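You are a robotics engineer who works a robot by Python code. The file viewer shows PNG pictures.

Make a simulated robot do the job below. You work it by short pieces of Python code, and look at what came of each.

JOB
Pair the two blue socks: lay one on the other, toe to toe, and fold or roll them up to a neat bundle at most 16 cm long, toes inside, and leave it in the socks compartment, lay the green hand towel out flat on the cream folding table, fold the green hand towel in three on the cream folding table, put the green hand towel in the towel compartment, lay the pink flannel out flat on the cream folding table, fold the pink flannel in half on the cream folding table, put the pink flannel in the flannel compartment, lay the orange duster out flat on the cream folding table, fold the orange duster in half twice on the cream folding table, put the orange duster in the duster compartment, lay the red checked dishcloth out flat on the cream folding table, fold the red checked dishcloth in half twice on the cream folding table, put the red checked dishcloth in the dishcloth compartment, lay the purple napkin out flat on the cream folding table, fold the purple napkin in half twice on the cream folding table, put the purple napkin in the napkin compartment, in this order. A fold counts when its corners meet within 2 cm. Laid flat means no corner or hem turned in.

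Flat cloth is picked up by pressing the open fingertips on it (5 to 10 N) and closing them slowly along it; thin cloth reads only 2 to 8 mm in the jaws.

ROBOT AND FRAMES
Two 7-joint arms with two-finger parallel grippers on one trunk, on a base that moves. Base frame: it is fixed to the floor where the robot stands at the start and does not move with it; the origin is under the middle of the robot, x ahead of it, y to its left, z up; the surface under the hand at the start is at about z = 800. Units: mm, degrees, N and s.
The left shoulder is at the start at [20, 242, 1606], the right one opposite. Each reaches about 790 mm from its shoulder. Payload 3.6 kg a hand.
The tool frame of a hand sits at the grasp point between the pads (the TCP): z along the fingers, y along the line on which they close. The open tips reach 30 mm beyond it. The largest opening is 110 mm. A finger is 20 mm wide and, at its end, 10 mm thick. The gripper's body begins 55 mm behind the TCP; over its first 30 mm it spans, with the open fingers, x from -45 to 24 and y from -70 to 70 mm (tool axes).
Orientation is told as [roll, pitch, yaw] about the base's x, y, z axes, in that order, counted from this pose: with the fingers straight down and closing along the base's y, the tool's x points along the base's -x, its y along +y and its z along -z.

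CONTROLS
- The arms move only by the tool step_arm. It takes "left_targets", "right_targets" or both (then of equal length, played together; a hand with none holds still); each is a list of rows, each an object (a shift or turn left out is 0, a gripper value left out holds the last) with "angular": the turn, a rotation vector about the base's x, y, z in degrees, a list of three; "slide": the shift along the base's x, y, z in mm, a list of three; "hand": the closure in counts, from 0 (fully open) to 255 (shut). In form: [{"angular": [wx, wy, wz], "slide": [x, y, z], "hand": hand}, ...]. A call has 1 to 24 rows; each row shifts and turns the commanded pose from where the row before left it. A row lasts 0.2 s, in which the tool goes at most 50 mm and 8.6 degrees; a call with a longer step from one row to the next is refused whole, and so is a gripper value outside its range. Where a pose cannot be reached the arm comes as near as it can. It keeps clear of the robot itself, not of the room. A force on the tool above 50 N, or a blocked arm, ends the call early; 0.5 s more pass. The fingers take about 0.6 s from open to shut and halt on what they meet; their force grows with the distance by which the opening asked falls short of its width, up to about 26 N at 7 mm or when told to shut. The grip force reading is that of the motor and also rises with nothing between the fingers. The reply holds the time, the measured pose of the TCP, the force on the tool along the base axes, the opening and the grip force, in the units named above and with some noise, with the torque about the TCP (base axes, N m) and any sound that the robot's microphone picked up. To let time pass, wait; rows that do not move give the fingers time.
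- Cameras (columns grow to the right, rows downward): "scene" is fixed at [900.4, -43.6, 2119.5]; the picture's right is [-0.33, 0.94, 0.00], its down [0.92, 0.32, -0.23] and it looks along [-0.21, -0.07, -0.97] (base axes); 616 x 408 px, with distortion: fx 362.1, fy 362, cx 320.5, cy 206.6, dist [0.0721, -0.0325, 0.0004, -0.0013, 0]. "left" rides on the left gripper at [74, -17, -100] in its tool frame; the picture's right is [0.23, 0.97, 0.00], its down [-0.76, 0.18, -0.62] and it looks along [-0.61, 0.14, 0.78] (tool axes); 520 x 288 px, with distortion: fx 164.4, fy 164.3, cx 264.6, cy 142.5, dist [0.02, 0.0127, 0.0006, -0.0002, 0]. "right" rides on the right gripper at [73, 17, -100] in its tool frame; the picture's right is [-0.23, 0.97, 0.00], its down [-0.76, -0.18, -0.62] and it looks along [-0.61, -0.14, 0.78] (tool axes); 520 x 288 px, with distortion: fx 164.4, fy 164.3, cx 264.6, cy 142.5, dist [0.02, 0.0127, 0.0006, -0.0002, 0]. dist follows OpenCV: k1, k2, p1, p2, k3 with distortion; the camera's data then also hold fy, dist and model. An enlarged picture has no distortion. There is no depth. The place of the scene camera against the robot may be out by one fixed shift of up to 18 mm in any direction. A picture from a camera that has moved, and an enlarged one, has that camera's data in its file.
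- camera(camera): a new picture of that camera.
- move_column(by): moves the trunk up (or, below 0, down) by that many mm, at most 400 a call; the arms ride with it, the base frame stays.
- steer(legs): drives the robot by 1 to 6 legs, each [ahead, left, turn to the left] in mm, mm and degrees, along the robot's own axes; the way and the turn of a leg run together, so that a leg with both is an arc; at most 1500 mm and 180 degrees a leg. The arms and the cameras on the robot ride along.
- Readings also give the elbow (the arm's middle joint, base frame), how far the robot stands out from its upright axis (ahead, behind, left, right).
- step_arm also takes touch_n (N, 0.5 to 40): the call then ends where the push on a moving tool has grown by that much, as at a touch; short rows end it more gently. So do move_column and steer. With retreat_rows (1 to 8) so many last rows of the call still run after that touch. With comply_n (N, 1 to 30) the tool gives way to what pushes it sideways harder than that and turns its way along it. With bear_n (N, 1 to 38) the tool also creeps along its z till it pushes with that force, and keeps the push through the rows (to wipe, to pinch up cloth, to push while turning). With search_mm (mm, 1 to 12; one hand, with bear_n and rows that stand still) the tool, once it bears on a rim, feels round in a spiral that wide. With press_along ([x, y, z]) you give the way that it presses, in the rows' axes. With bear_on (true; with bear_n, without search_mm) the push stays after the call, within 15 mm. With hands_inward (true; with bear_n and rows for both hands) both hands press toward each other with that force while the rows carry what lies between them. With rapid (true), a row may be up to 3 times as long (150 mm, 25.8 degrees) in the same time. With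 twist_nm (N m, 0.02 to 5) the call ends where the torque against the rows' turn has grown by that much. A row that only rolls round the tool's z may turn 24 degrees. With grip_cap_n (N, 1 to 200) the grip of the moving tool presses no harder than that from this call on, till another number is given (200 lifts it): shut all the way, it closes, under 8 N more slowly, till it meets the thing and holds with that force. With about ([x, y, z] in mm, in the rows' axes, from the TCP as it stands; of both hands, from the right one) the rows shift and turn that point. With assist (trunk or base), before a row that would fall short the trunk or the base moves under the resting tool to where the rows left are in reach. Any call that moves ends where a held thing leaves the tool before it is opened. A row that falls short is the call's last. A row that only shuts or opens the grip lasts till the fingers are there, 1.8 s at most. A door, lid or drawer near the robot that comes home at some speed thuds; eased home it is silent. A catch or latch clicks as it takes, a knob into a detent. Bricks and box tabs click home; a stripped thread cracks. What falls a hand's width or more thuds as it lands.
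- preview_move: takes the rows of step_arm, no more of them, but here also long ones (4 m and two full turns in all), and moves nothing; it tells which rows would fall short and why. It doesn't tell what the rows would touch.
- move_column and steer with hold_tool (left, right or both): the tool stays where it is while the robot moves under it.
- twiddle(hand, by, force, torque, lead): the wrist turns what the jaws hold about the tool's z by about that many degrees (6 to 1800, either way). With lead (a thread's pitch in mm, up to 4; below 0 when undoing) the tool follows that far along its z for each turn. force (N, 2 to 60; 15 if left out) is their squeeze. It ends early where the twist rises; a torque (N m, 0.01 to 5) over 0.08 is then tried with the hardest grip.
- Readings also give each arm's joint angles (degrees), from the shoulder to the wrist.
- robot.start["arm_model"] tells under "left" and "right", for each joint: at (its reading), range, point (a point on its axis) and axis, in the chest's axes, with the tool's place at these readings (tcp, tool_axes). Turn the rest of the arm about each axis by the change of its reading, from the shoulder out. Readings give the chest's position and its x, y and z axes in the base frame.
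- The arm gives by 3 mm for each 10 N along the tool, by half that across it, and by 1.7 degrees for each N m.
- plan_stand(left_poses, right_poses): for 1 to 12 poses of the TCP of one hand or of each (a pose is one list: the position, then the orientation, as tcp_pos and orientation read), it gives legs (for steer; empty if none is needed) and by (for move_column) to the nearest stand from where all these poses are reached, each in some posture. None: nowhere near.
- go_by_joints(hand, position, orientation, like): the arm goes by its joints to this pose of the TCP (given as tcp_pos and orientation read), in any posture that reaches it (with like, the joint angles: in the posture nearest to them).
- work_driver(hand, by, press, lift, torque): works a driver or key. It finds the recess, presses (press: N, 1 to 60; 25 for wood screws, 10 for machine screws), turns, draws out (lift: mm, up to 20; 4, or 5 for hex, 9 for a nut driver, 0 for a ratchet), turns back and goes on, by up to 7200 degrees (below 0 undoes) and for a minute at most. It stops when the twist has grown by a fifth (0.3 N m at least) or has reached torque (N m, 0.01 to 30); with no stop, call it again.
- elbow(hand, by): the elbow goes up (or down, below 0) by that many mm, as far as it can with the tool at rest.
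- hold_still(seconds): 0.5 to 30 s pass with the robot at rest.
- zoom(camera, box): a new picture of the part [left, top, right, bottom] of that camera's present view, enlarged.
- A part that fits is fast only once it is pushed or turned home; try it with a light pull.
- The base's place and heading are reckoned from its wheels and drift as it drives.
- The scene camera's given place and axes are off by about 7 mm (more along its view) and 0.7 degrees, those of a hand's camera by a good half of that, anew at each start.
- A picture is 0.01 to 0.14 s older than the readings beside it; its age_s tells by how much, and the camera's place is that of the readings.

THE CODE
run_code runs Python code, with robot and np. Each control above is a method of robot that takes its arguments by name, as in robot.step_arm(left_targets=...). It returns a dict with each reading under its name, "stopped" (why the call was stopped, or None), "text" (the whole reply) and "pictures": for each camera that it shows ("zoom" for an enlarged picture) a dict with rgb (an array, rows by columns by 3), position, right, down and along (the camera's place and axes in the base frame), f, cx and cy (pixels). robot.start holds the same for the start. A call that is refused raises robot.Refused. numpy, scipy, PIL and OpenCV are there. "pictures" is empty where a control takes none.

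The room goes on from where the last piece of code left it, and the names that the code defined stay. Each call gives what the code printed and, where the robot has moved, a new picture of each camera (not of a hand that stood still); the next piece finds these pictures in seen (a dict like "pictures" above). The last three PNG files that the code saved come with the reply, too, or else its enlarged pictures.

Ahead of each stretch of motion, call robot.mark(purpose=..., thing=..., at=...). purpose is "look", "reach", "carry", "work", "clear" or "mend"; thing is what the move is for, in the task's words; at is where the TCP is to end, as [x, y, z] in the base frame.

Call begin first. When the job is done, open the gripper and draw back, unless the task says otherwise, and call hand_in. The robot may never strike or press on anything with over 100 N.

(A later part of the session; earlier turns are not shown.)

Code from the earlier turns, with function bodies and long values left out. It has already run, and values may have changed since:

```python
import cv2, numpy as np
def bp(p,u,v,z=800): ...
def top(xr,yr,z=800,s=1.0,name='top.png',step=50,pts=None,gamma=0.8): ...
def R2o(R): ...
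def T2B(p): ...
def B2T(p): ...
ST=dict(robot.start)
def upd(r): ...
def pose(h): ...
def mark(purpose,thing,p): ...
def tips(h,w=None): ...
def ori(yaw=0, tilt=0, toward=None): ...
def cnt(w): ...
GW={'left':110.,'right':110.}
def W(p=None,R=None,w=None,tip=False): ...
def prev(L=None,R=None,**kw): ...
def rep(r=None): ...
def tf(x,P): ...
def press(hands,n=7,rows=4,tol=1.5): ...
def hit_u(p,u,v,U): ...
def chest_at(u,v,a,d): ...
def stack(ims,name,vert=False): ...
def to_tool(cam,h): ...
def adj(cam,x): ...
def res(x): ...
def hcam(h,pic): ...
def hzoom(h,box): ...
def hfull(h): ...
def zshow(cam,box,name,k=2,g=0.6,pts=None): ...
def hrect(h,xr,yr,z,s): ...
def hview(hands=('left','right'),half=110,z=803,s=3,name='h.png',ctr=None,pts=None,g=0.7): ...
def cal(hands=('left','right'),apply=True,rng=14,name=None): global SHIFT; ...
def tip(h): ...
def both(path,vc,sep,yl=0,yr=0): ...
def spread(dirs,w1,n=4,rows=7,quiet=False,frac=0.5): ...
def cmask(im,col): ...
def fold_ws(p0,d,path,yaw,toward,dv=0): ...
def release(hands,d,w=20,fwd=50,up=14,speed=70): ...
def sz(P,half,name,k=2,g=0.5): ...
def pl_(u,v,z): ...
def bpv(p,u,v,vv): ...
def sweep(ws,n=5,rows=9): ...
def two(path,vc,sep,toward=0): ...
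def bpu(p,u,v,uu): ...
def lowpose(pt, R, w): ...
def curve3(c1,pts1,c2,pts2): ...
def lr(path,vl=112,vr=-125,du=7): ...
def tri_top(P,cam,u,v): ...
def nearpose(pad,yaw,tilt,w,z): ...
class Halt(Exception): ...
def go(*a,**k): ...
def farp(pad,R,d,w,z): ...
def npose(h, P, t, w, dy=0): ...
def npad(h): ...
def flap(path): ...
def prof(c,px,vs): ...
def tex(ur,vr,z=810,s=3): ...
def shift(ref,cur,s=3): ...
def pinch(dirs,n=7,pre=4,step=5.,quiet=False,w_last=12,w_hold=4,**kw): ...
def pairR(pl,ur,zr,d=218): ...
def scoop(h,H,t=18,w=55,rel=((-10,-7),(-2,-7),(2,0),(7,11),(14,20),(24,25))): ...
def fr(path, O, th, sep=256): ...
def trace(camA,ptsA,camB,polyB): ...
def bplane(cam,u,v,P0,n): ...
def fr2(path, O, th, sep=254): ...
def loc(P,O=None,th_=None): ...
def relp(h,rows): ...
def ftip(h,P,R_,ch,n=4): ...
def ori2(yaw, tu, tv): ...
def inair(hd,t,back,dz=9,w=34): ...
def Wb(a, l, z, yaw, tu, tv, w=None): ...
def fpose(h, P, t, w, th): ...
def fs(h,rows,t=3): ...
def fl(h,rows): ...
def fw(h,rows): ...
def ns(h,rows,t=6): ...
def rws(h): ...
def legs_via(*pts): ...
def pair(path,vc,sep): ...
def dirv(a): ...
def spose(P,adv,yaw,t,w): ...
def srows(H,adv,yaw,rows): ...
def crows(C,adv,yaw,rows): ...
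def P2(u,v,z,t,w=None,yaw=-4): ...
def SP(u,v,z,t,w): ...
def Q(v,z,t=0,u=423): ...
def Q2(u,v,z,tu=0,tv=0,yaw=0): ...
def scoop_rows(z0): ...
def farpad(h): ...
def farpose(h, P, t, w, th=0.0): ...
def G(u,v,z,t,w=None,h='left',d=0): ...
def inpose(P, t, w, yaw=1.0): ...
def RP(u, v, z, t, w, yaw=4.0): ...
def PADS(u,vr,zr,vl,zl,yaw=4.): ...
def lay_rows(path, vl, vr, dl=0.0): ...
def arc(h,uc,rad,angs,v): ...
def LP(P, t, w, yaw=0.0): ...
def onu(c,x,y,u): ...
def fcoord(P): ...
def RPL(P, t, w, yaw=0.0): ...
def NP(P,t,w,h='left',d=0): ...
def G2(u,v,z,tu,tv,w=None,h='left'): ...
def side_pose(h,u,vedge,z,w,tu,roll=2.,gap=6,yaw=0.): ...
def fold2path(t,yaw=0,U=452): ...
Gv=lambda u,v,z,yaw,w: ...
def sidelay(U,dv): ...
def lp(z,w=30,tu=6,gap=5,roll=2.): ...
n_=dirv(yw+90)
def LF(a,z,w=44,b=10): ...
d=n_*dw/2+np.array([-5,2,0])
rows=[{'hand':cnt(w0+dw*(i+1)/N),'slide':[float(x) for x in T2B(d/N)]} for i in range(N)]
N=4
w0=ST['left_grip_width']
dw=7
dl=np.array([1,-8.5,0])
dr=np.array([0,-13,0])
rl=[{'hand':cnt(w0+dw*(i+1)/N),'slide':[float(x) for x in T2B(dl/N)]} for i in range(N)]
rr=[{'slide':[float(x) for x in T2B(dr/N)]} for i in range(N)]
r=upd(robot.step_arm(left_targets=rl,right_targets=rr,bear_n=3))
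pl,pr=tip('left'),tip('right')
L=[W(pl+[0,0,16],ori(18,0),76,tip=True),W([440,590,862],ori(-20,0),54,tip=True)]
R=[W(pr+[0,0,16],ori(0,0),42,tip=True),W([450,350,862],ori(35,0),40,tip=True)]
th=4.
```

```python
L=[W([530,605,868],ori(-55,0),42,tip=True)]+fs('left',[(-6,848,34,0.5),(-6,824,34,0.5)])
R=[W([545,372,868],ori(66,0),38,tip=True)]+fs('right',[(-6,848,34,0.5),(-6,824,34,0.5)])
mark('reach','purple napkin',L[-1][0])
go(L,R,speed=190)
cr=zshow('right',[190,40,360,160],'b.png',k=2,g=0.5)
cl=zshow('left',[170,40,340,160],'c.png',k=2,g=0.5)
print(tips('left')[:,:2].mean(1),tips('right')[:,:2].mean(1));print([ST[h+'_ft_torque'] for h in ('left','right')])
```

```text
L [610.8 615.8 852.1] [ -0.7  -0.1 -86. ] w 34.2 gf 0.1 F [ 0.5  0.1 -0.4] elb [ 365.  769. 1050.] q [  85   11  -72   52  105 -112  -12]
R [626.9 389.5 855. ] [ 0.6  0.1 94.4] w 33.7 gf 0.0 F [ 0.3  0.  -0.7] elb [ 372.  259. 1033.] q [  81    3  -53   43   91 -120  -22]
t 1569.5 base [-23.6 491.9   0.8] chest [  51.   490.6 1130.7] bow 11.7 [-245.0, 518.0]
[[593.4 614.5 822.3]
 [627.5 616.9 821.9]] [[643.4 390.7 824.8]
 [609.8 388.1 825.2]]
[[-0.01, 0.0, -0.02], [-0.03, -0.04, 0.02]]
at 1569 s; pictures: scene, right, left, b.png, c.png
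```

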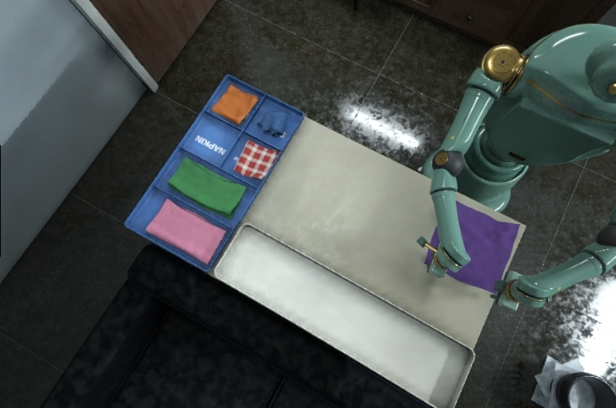

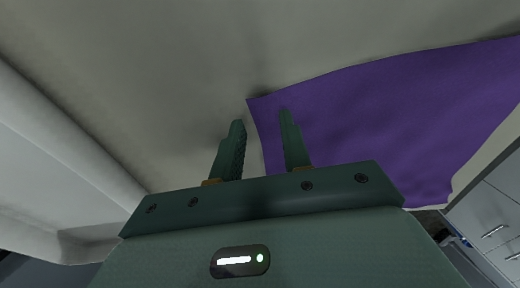

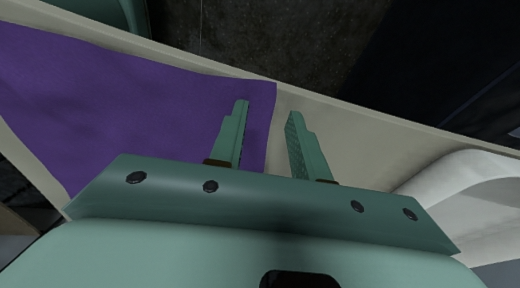

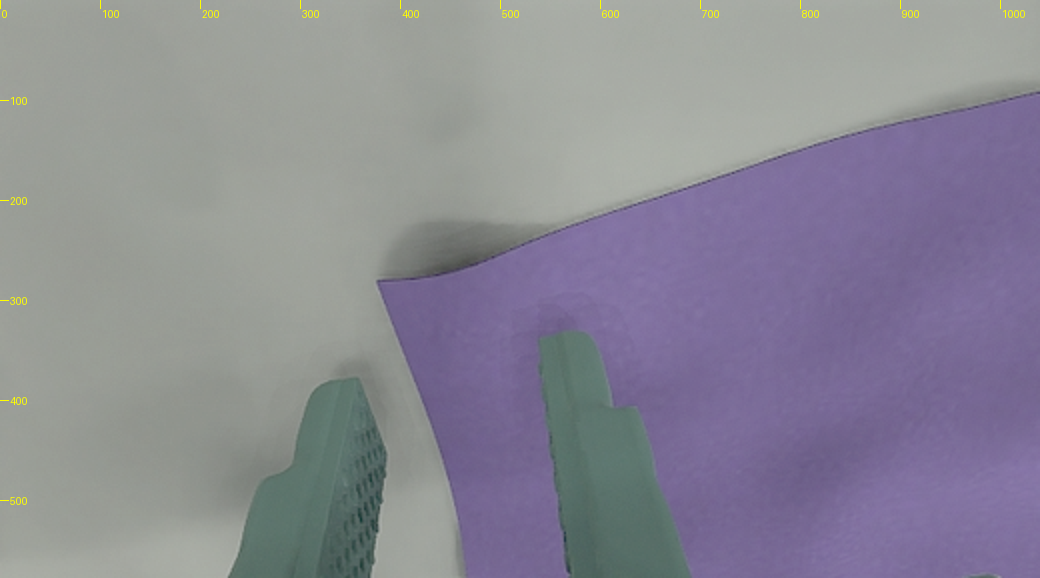

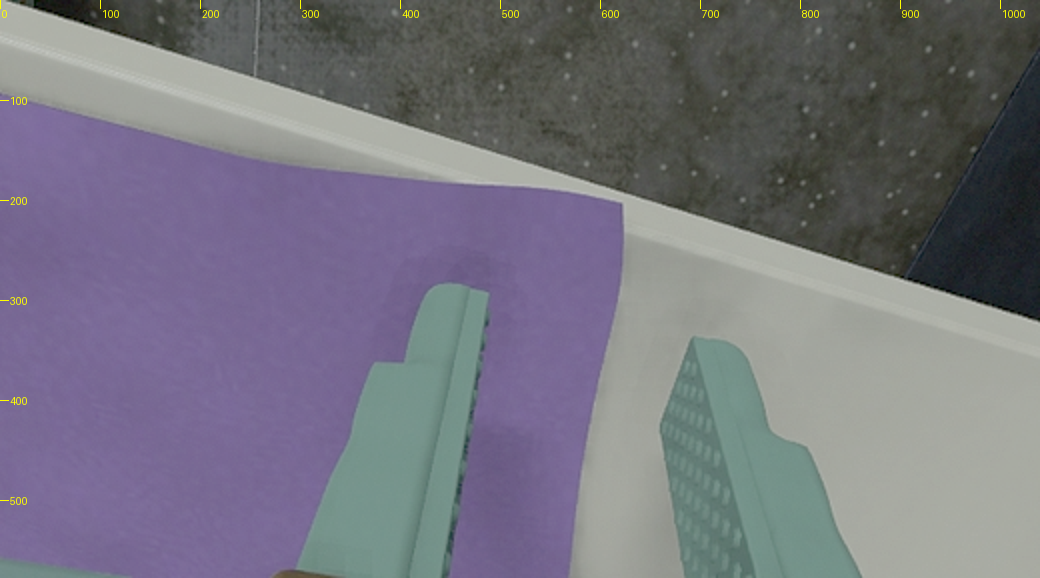

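```python
r_=[bp(cr,*p,z).round(1) for p,z in (((377,281),807),((410,370),804),((445,465),802.5),((560,230),802.5))];l_=[bp(cl,*p,802).round(1) for p in ((623,204),(618,300),(597,395),(480,183))]
print(r_,l_,bp(cl,700,250,801))
HH={'left':np.array([l_[1][0]+1,l_[0][1]-19,0.]),'right':np.array([r_[1][0]+0.5,r_[0][1]+17,0.])};print(HH)
mark('work','purple napkin',[610,616,832])
go(fs('left',[(-4,810,32,0.5),(-4,802,32,0.5)]),fs('right',[(-4,811,32,0.5),(-4,803,32,0.5)]),speed=45,quiet=True)
r=press(['left','right'],n=6,rows=3)
for h in HH: print(tips(h)[:,:2].mean(1),B2T(ST[h+'_contact_force']),B2T(ST[h+'_ft_torque']))
cr=zshow('right',[190,60,340,160],'b.png',k=2,g=0.5)
cl=zshow('left',[190,60,340,160],'c.png',k=2,g=0.5)
```

```text
[array([641.2, 371.3, 807. ]), array([639.3, 393.6, 804. ]), array([636.4, 421.1, 802.5]), array([604.3, 368.6, 802.5])] [array([612.1, 640.7, 802. ]), array([617.5, 622.7, 802. ]), array([620.4, 600.9, 802. ]), array([586.4, 636.6, 802. ])] [629.1 636.5 801. ]
{'left': array([618.5, 621.7,   0. ]), 'right': array([639.8, 388.3,   0. ])}
[[590.1 618.  801.4]
 [622.2 620.3 801. ]] [ 1.5 -0.5  6.4] [0.  0.1 0. ]
[[645.8 390.9 801. ]
 [612.7 388.7 801.2]] [-0.4  1.   8.3] [-0.1  0.2 -0. ]
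at 1572 s; pictures: scene, right, left, b.png, c.png
```

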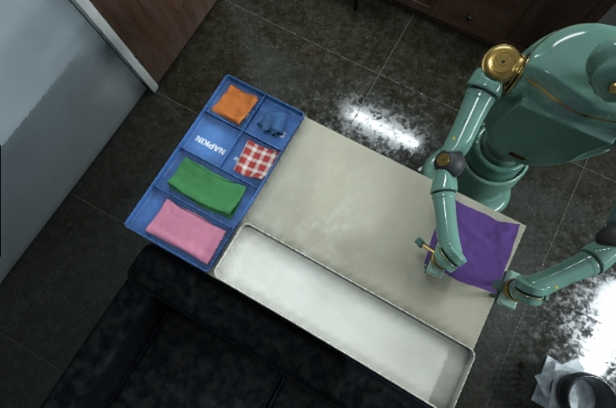

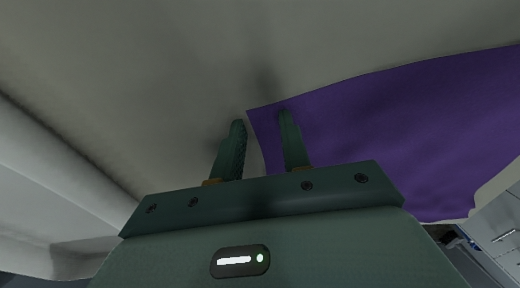

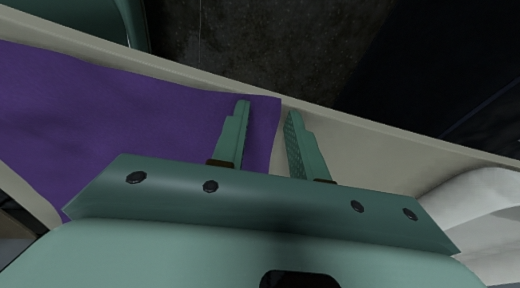

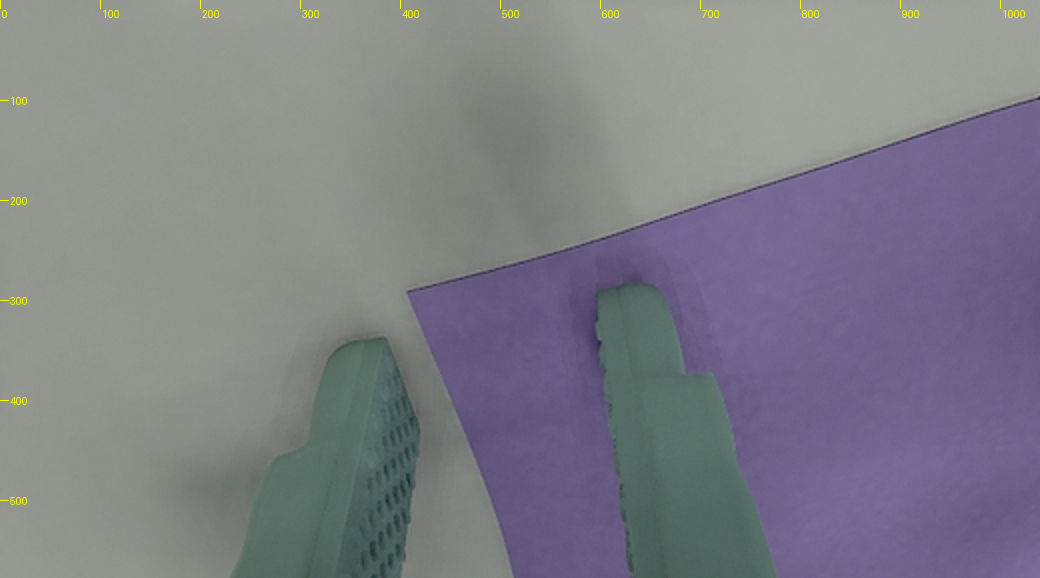

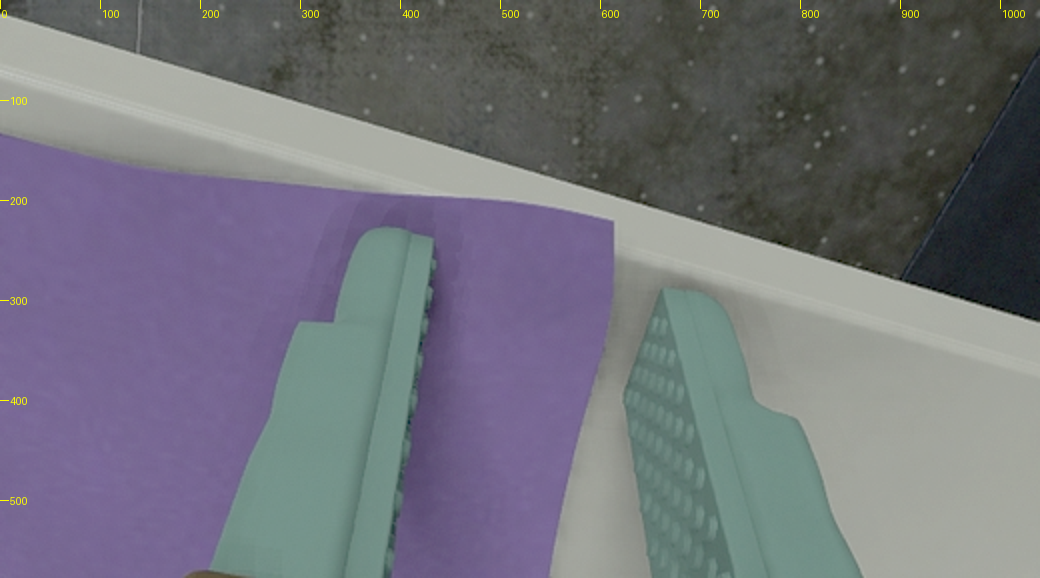

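```python
np.set_printoptions(precision=3)
N=4
dl=np.array([16,-11,0.]);dr=np.array([0,-11,0.])
mk=lambda d,a,yz:[{'slide':[float(x) for x in T2B(d/N)],'angular':[float(x) for x in T2B(np.array([0,a,yz])/N)]} for i in range(N)]+[{'slide':[0,0,0]}]*3
mark('work','purple napkin',pose('left')[0]+dl)
r=upd(robot.step_arm(left_targets=mk(dl,0.6,-1),right_targets=mk(dr,0.7,-3),bear_n=6))
for h in HH:
    F=B2T(ST[h+'_contact_force']);Tq=B2T(ST[h+'_ft_torque']);print(tips(h)[:,:2].mean(1),F,Tq,'x',-(Tq[1]+0.03*F[0])/F[2]*1000)
np.set_printoptions(precision=1)
cr=zshow('right',[190,60,340,160],'b.png',k=2,g=0.5)
cl=zshow('left',[190,60,340,160],'c.png',k=2,g=0.5)
top((330,720),(300,700),802,2.4,'a.png',gamma=0.6);
```

```text
[[604.601 607.644 800.804]
 [636.835 609.556 800.015]] [-1.232  0.106  5.4  ] [0.021 0.186 0.01 ] x -27.531864616586127
[[643.283 379.984 800.078]
 [610.99  379.475 800.529]] [0.012 1.825 6.4  ] [ 0.055  0.1   -0.03 ] x -15.669452491314368
at 1573 s; pictures: scene, right, left, b.png, c.png, a.png
```

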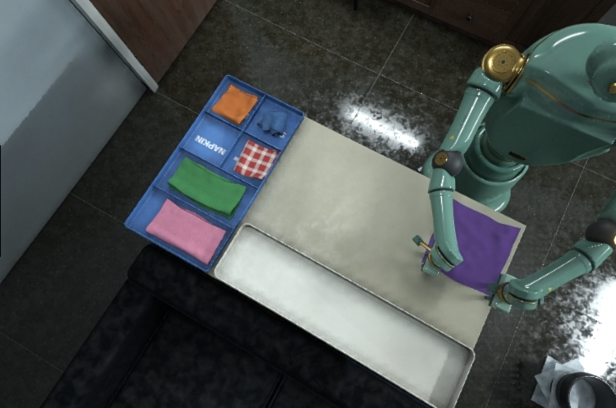

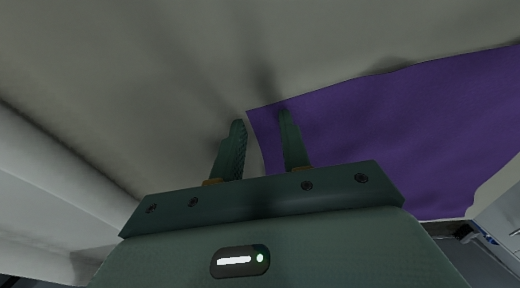

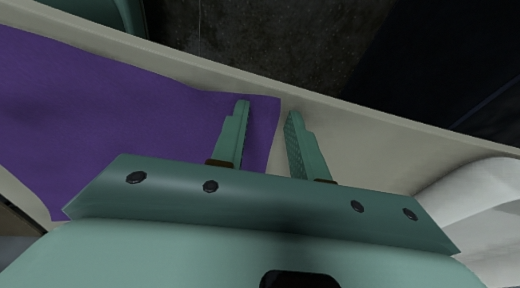

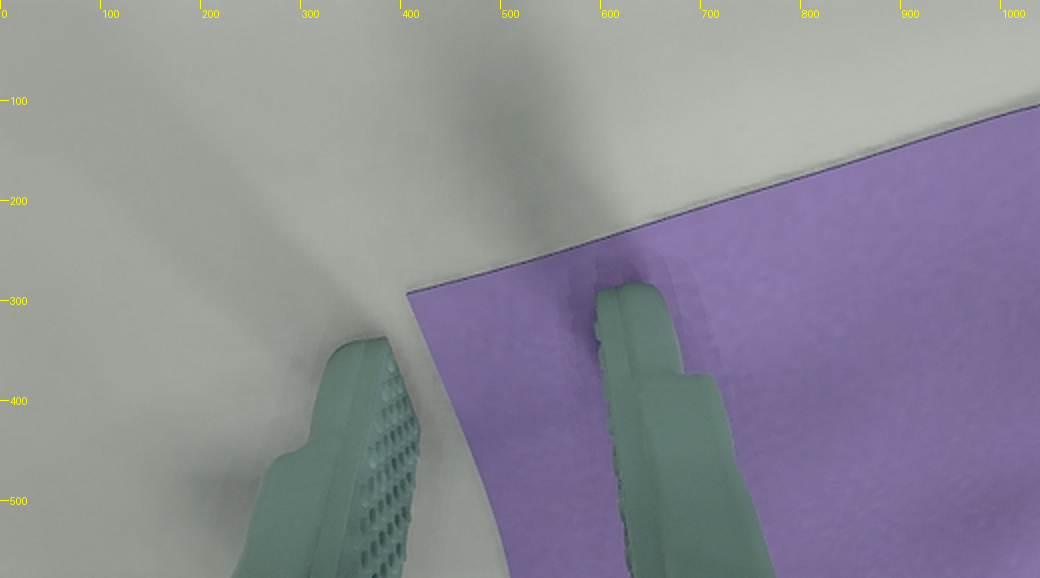

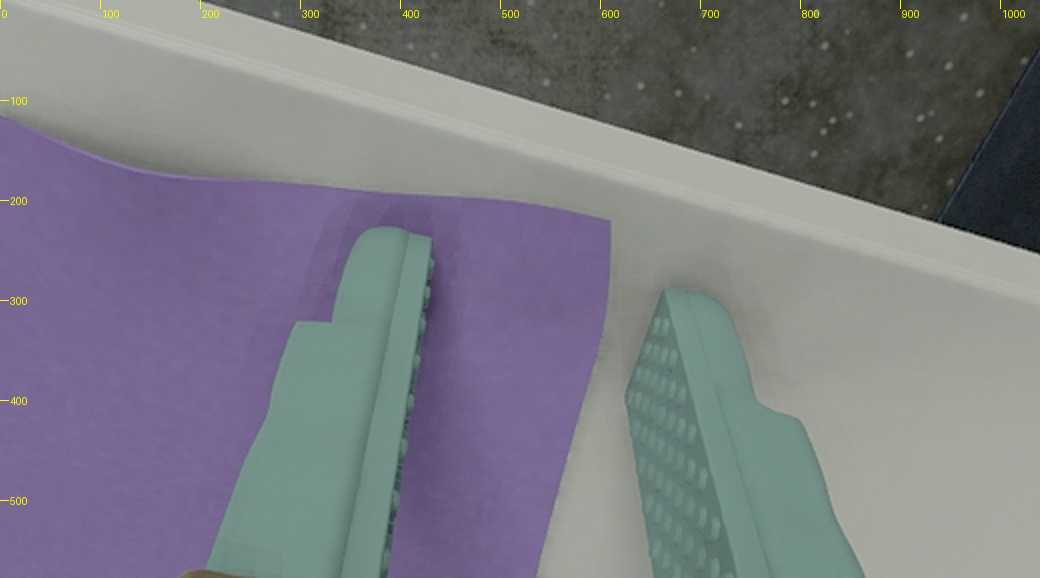

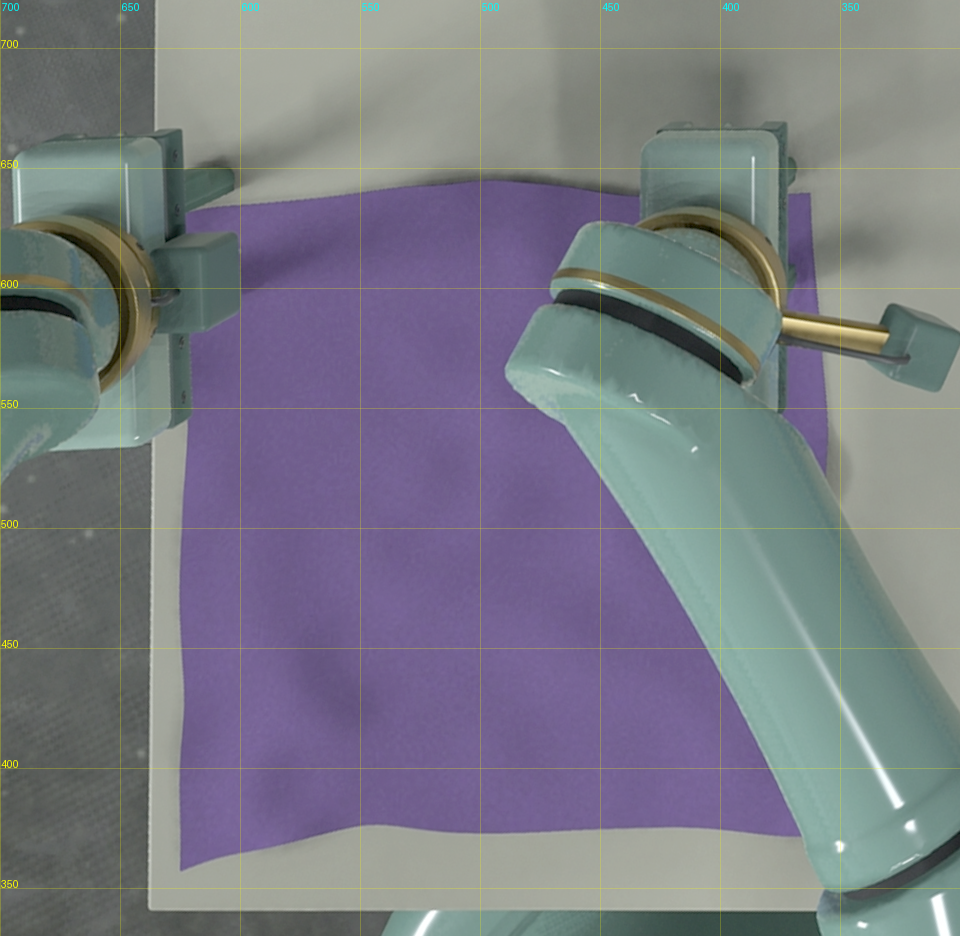

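```python
r=upd(robot.step_arm(left_targets=[{'slide':[0,0,0],'angular':[float(x) for x in T2B(np.array([0,0.5,0]))]}]+[{'slide':[0,0,0]}]*2,right_targets=[{'slide':[0,0,0],'angular':[float(x) for x in T2B(np.array([0,0.25,0]))]}]+[{'slide':[0,0,0]}]*2,bear_n=6))
for h in HH:
    F=B2T(ST[h+'_contact_force']);Tq=B2T(ST[h+'_ft_torque']);print(F,'x',round(-(Tq[1]+0.03*F[0])/F[2]*1000,1))
e=dirv(2)
r=pinch({'left':e*0.6,'right':e*0.2},n=6,pre=0,step=4)
cr=zshow('right',[200,70,330,160],'b.png',k=2,g=0.5)
cl=zshow('left',[200,60,330,150],'c.png',k=2,g=0.5)
top((330,720),(300,700),802,2.4,'a.png',gamma=0.6);
```

```text
[-1.5  0.2  5.2] x 2.9
[0.8 0.7 5.8] x -19.4
L [630.  609.5 830.8] [ -1.8   0.1 -87. ] w 5.4 gf 5.1 F [-1.9 -0.   4.8] elb [ 367.  718. 1053.] q [  86    2  -71   32  101 -106  -26]
R [631.3 379.5 831.5] [ 1.2  0.1 91.1] w 0.0 gf 20.7 F [ 0.7 -0.3  4.9] elb [ 368.  265. 1032.] q [  80    2  -53   37   87 -114  -26]
t 1575.9 base [-23.7 491.9   0.8] chest [  48.8  490.5 1130.9] bow 11.6 [-245.0, 518.0]
at 1576 s; pictures: scene, right, left, b.png, c.png, a.png
```

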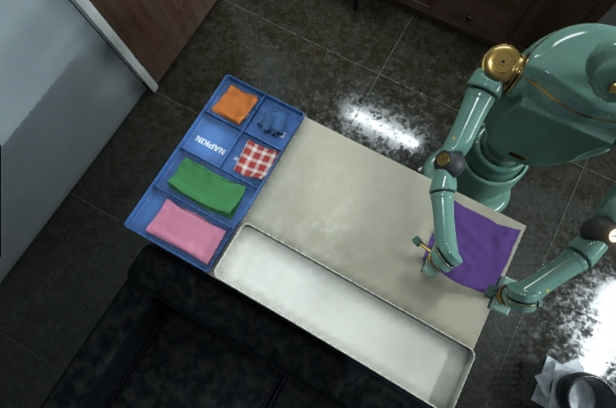

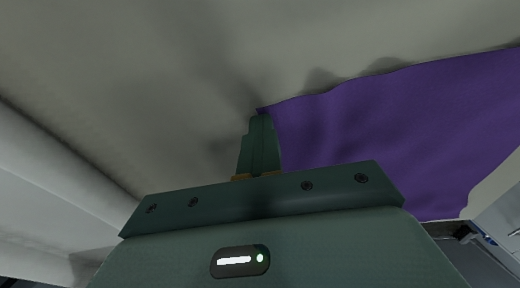

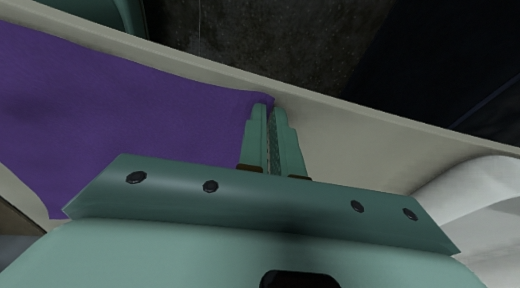

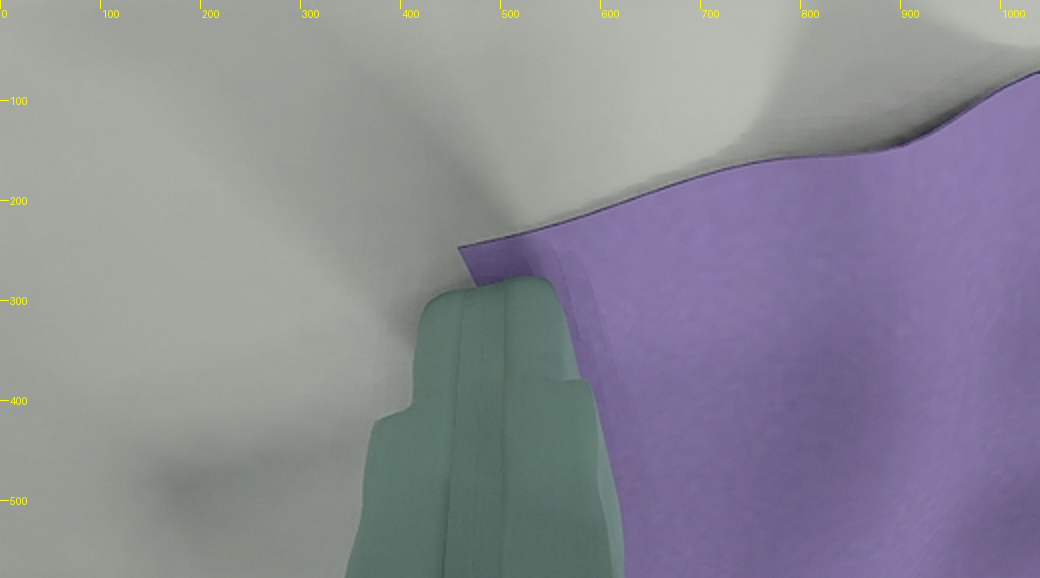

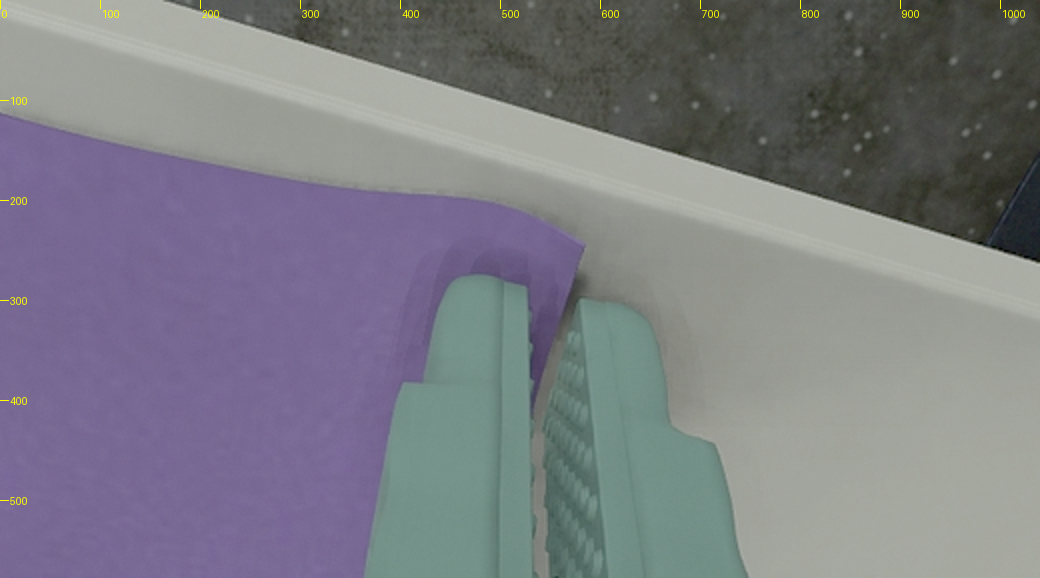

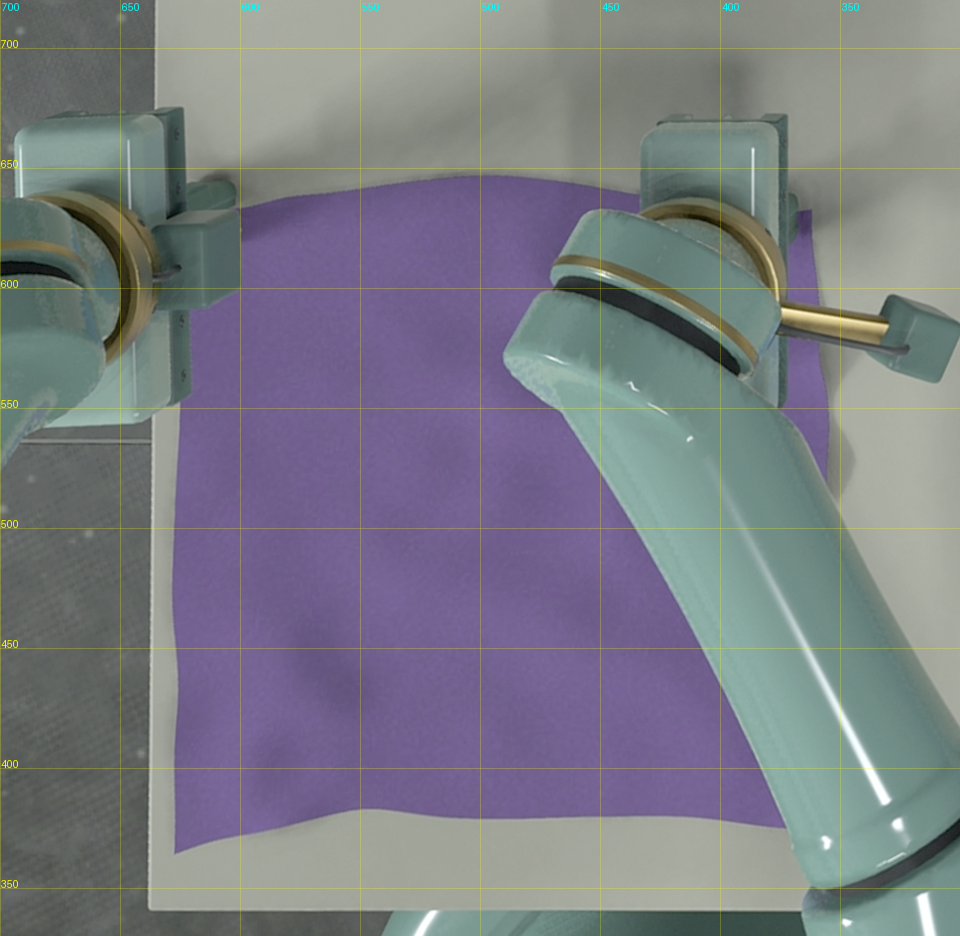

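```python
GW['left']=0
th=1.5;e=dirv(th)
hem=bp(cr,458,247,802);print(hem)
HH['right']=np.array([hem[0],hem[1]+18,0.])
pl,pr=tip('left'),tip('right')
mark('mend','purple napkin',[607,380,832])
L=[W(pl+[0,0,6],pose('left')[1],tip=True),W(pl+[-1,0,12],pose('left')[1],tip=True)]
R=[W(pr+[0,0,7],pose('right')[1],4,tip=True)]+fs('right',[(7,809,36,0)])
try: go(L,R,speed=40)
except Halt as ex: print('halt',ex)
cr=zshow('right',[190,60,340,160],'b.png',k=2,g=0.5)
cl=zshow('left',[200,60,330,150],'c.png',k=2,g=0.5)
```

```text
[634.  362.2 802. ]
L [628.5 610.3 840.3] [ -1.8   0.1 -86.9] w 1.2 gf 26.2 F [1.1 0.3 0.4] elb [ 370.  722. 1055.] q [  86    3  -70   34  102 -108  -23]
R [609.9 377.2 835.6] [ 0.2 -0.2 91.1] w 35.6 gf 0.0 F [-0.5  0.   0.1] elb [ 359.  230. 1002.] q [  75    8  -53   54   92 -121  -14]
t 1577.4 base [-23.6 492.    0.8] chest [  50.   490.7 1131.9] bow 11.7 [-245.0, 518.0]
at 1577 s; pictures: scene, right, left, b.png, c.png
```

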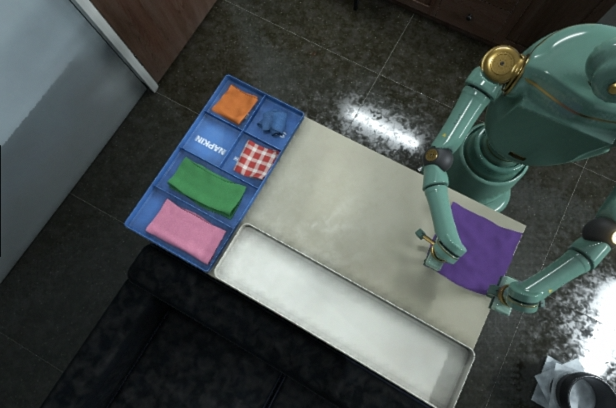

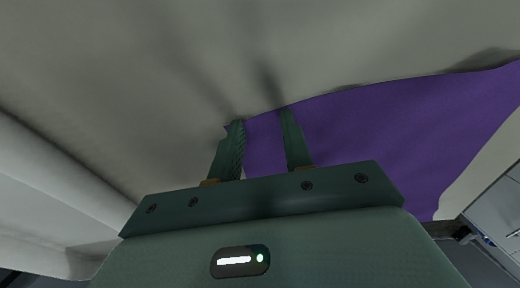

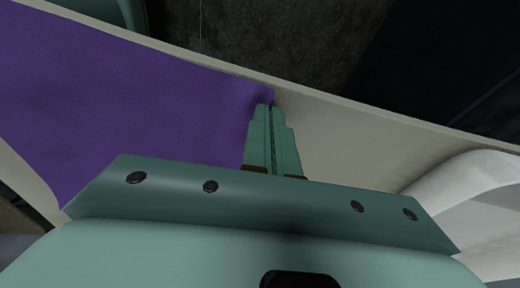

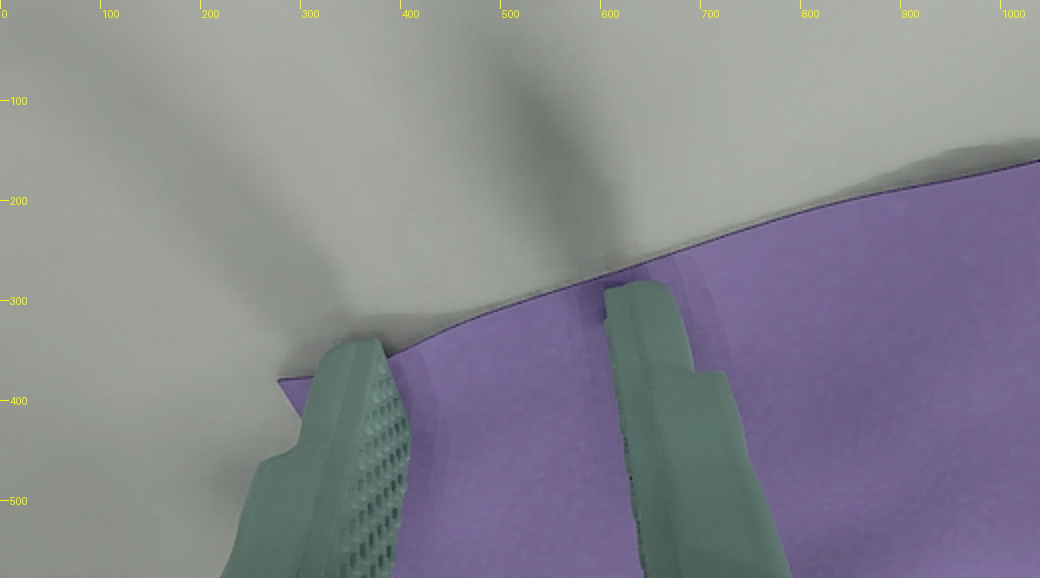

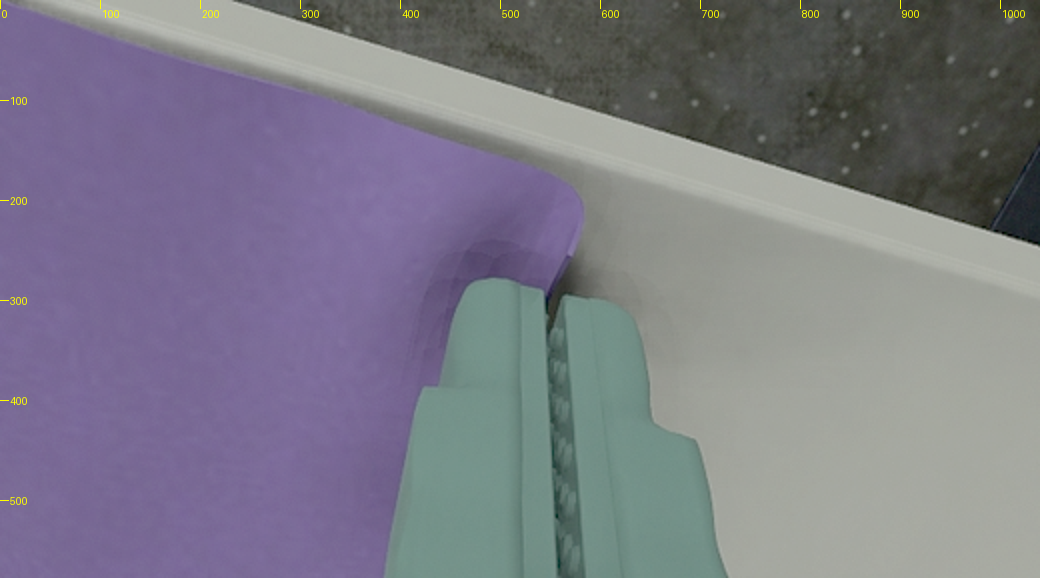

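```python
hem=bp(cr,278,379,806);print(hem,bp(cr,610,275,802))
HH['right']=np.array([hem[0]-1,hem[1]+16,0.]);print(HH)
go(None,fs('right',[(-3,812,30,2),(-4,803,28,2)]),speed=40,quiet=True)
r=press(['right'],n=5,rows=3)
h='right';F=B2T(ST[h+'_contact_force']);Tq=B2T(ST[h+'_ft_torque']);print(tips(h)[:,:2].mean(1),F,'x',round(-(Tq[1]+0.03*F[0])/F[2]*1000,1),R2o(pose(h)[1]))
cr=zshow('right',[190,60,340,160],'b.png',k=2,g=0.5)
```

```text
[647.3 370.4 806. ] [591.4 365.7 802. ]
{'left': array([618.5, 621.7,   0. ]), 'right': array([646.3, 386.4,   0. ])}
[[650.5 388.3 799.5]
 [622.4 387.6 800.4]] [-0.5 -1.6  5.6] x 3.3 [ 1.9  0.4 91.5]
at 1580 s; pictures: scene, right, b.png
```

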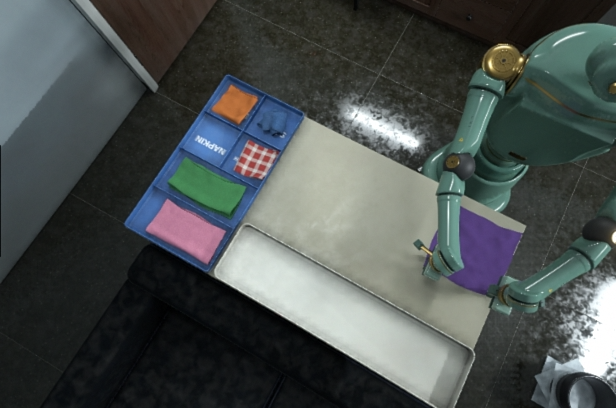

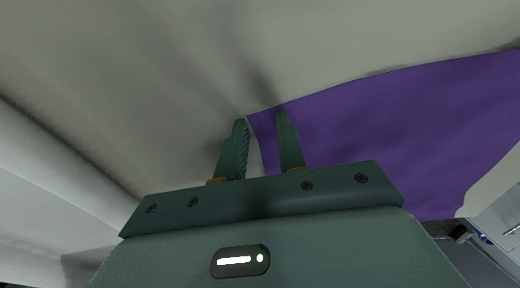

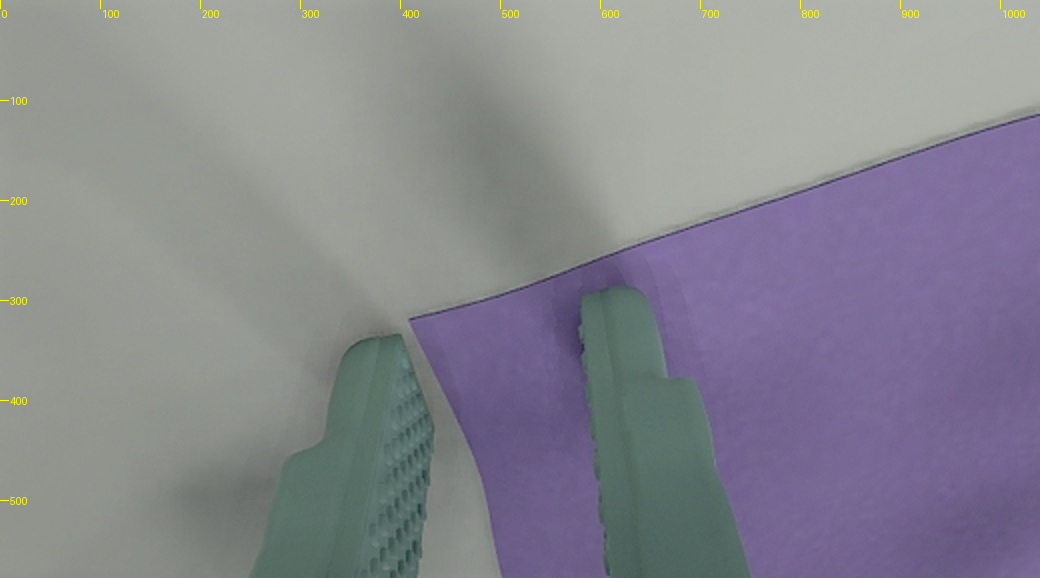

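```python
r=pinch({'right':e*0.6},n=5,pre=0,step=4)
cr0=zshow('right',[200,70,330,160],'c.png',k=2,g=0.5)
GW['right']=0;pr=tip('right')
try: go(None,[W(pr+[0,0,6],pose('right')[1],tip=True),W(pr+[-1,0,13],pose('right')[1],tip=True)],speed=35)
except Halt as ex: print('halt',ex)
cr=zshow('right',[200,70,330,160],'b.png',k=2,g=0.5)
top((330,720),(300,700),802,2.4,'a.png',gamma=0.6);
```

```text
> right hand out of reach, approached as far as the arm can: row 5 (row 5: the arm is stretched; short by 0.0 mm and 0.0 degrees)
L [627.7 608.5 840.1] [ -1.8   0.1 -86.9] w 1.2 gf 26.2 F [ 0.3 -1.1  0.1] elb [ 370.  722. 1055.] q [  86    3  -70   34  102 -108  -23]
R [643.9 387.9 832.2] [ 1.7  0.1 91.8] w 1.8 gf 7.4 F [-0.2  0.4  2.2] elb [ 374.  315. 1069.] q [  87   -7  -53   14   83 -104  -40]
t 1582.0 base [-23.7 491.9   0.8] chest [  49.2  490.5 1130.7] bow 11.6 [-245.0, 518.0]
L [630.3 607.9 841.1] [ -1.8   0.1 -86.9] w 1.2 gf 25.1 F [ 0.2 -1.2 -0.4] elb [ 371.  723. 1056.] q [  86    2  -70   34  102 -108  -24]
R [643.5 386.6 841.8] [ 1.7  0.2 91.8] w 1.8 gf 7.9 F [-0.2  0.2  0.3] elb [ 372.  304. 1064.] q [  86   -5  -52   20   83 -109  -35]
t 1583.3 base [-23.6 491.9   0.8] chest [  50.1  491.5 1132.2] bow 11.6 [-245.0, 518.0]
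at 1583 s; pictures: scene, right, c.png, b.png, a.png
```

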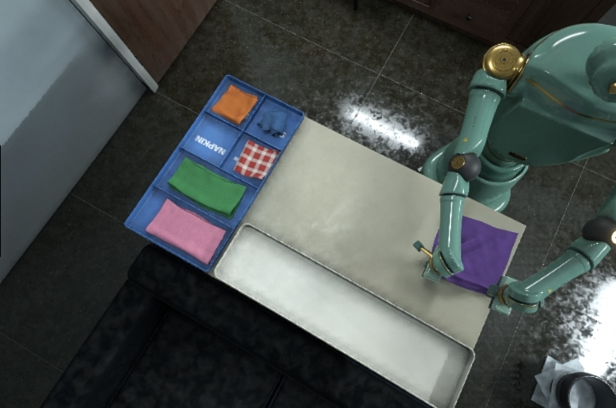

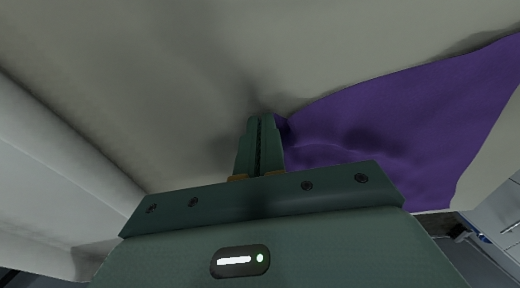

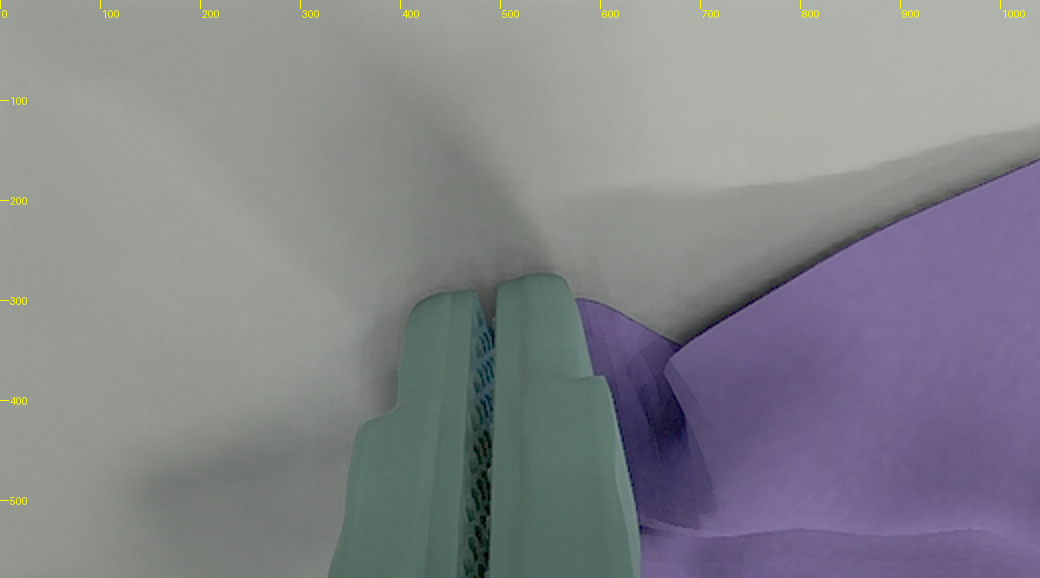

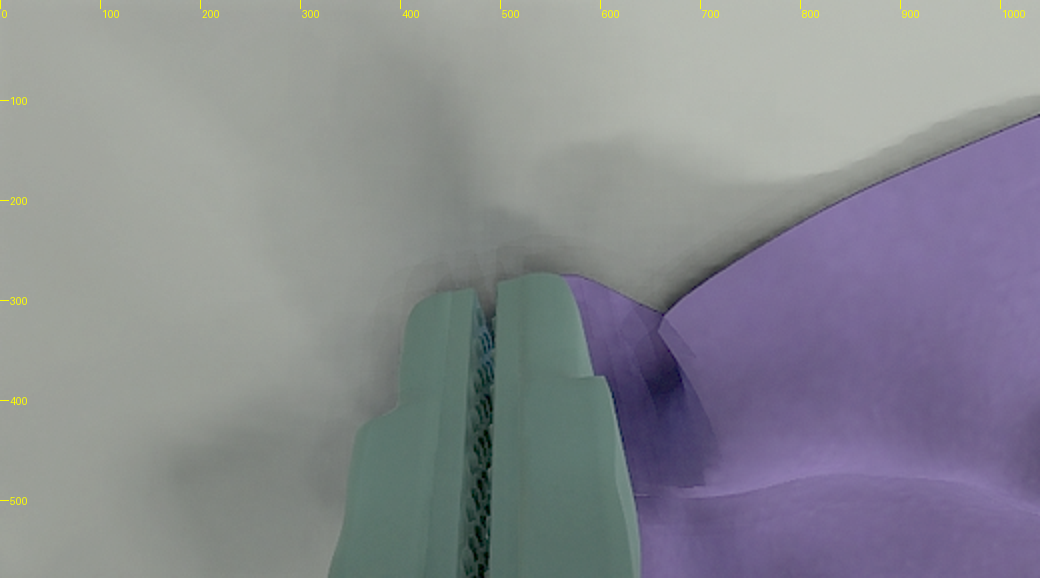

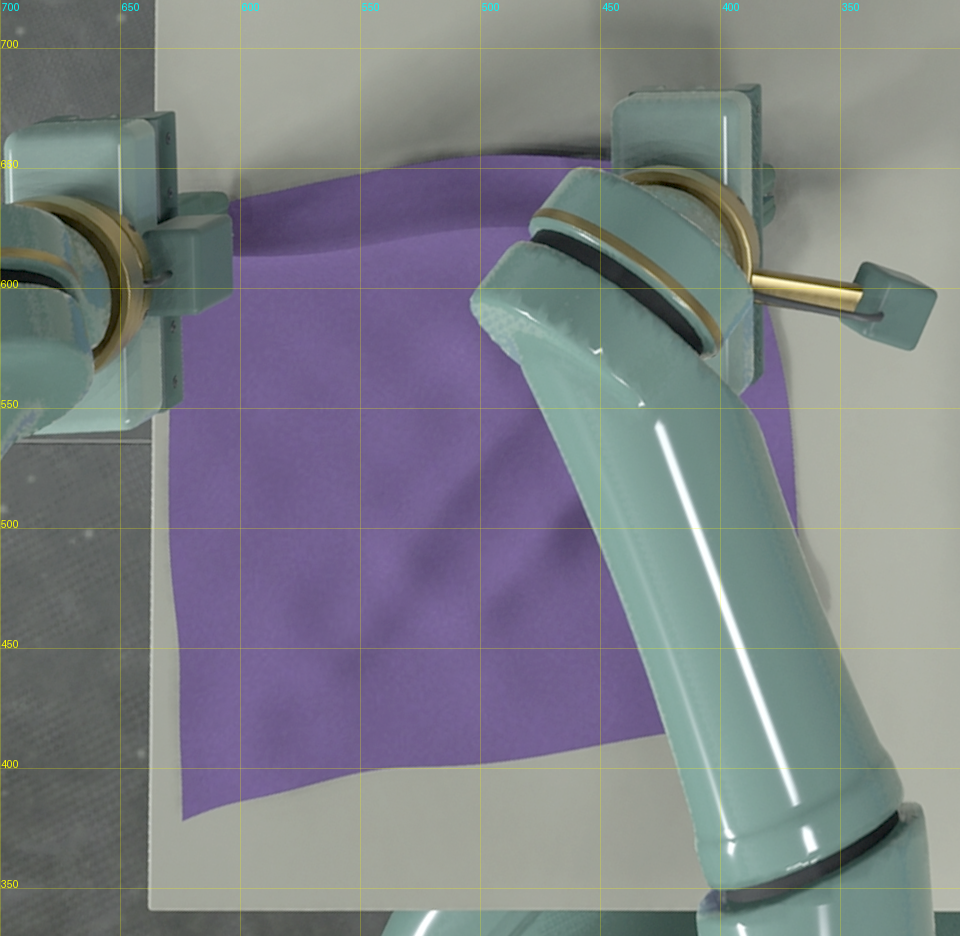

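```python
cs=sz([630,400,812],13,'a.png',g=0.5)
cl=zshow('left',[20,60,330,200],'c.png',k=2,g=0.5)
cr=zshow('right',[200,20,520,230],'b.png',k=2,g=0.5)
```

```text
at 1583 s; pictures: a.png, c.png, b.png
```

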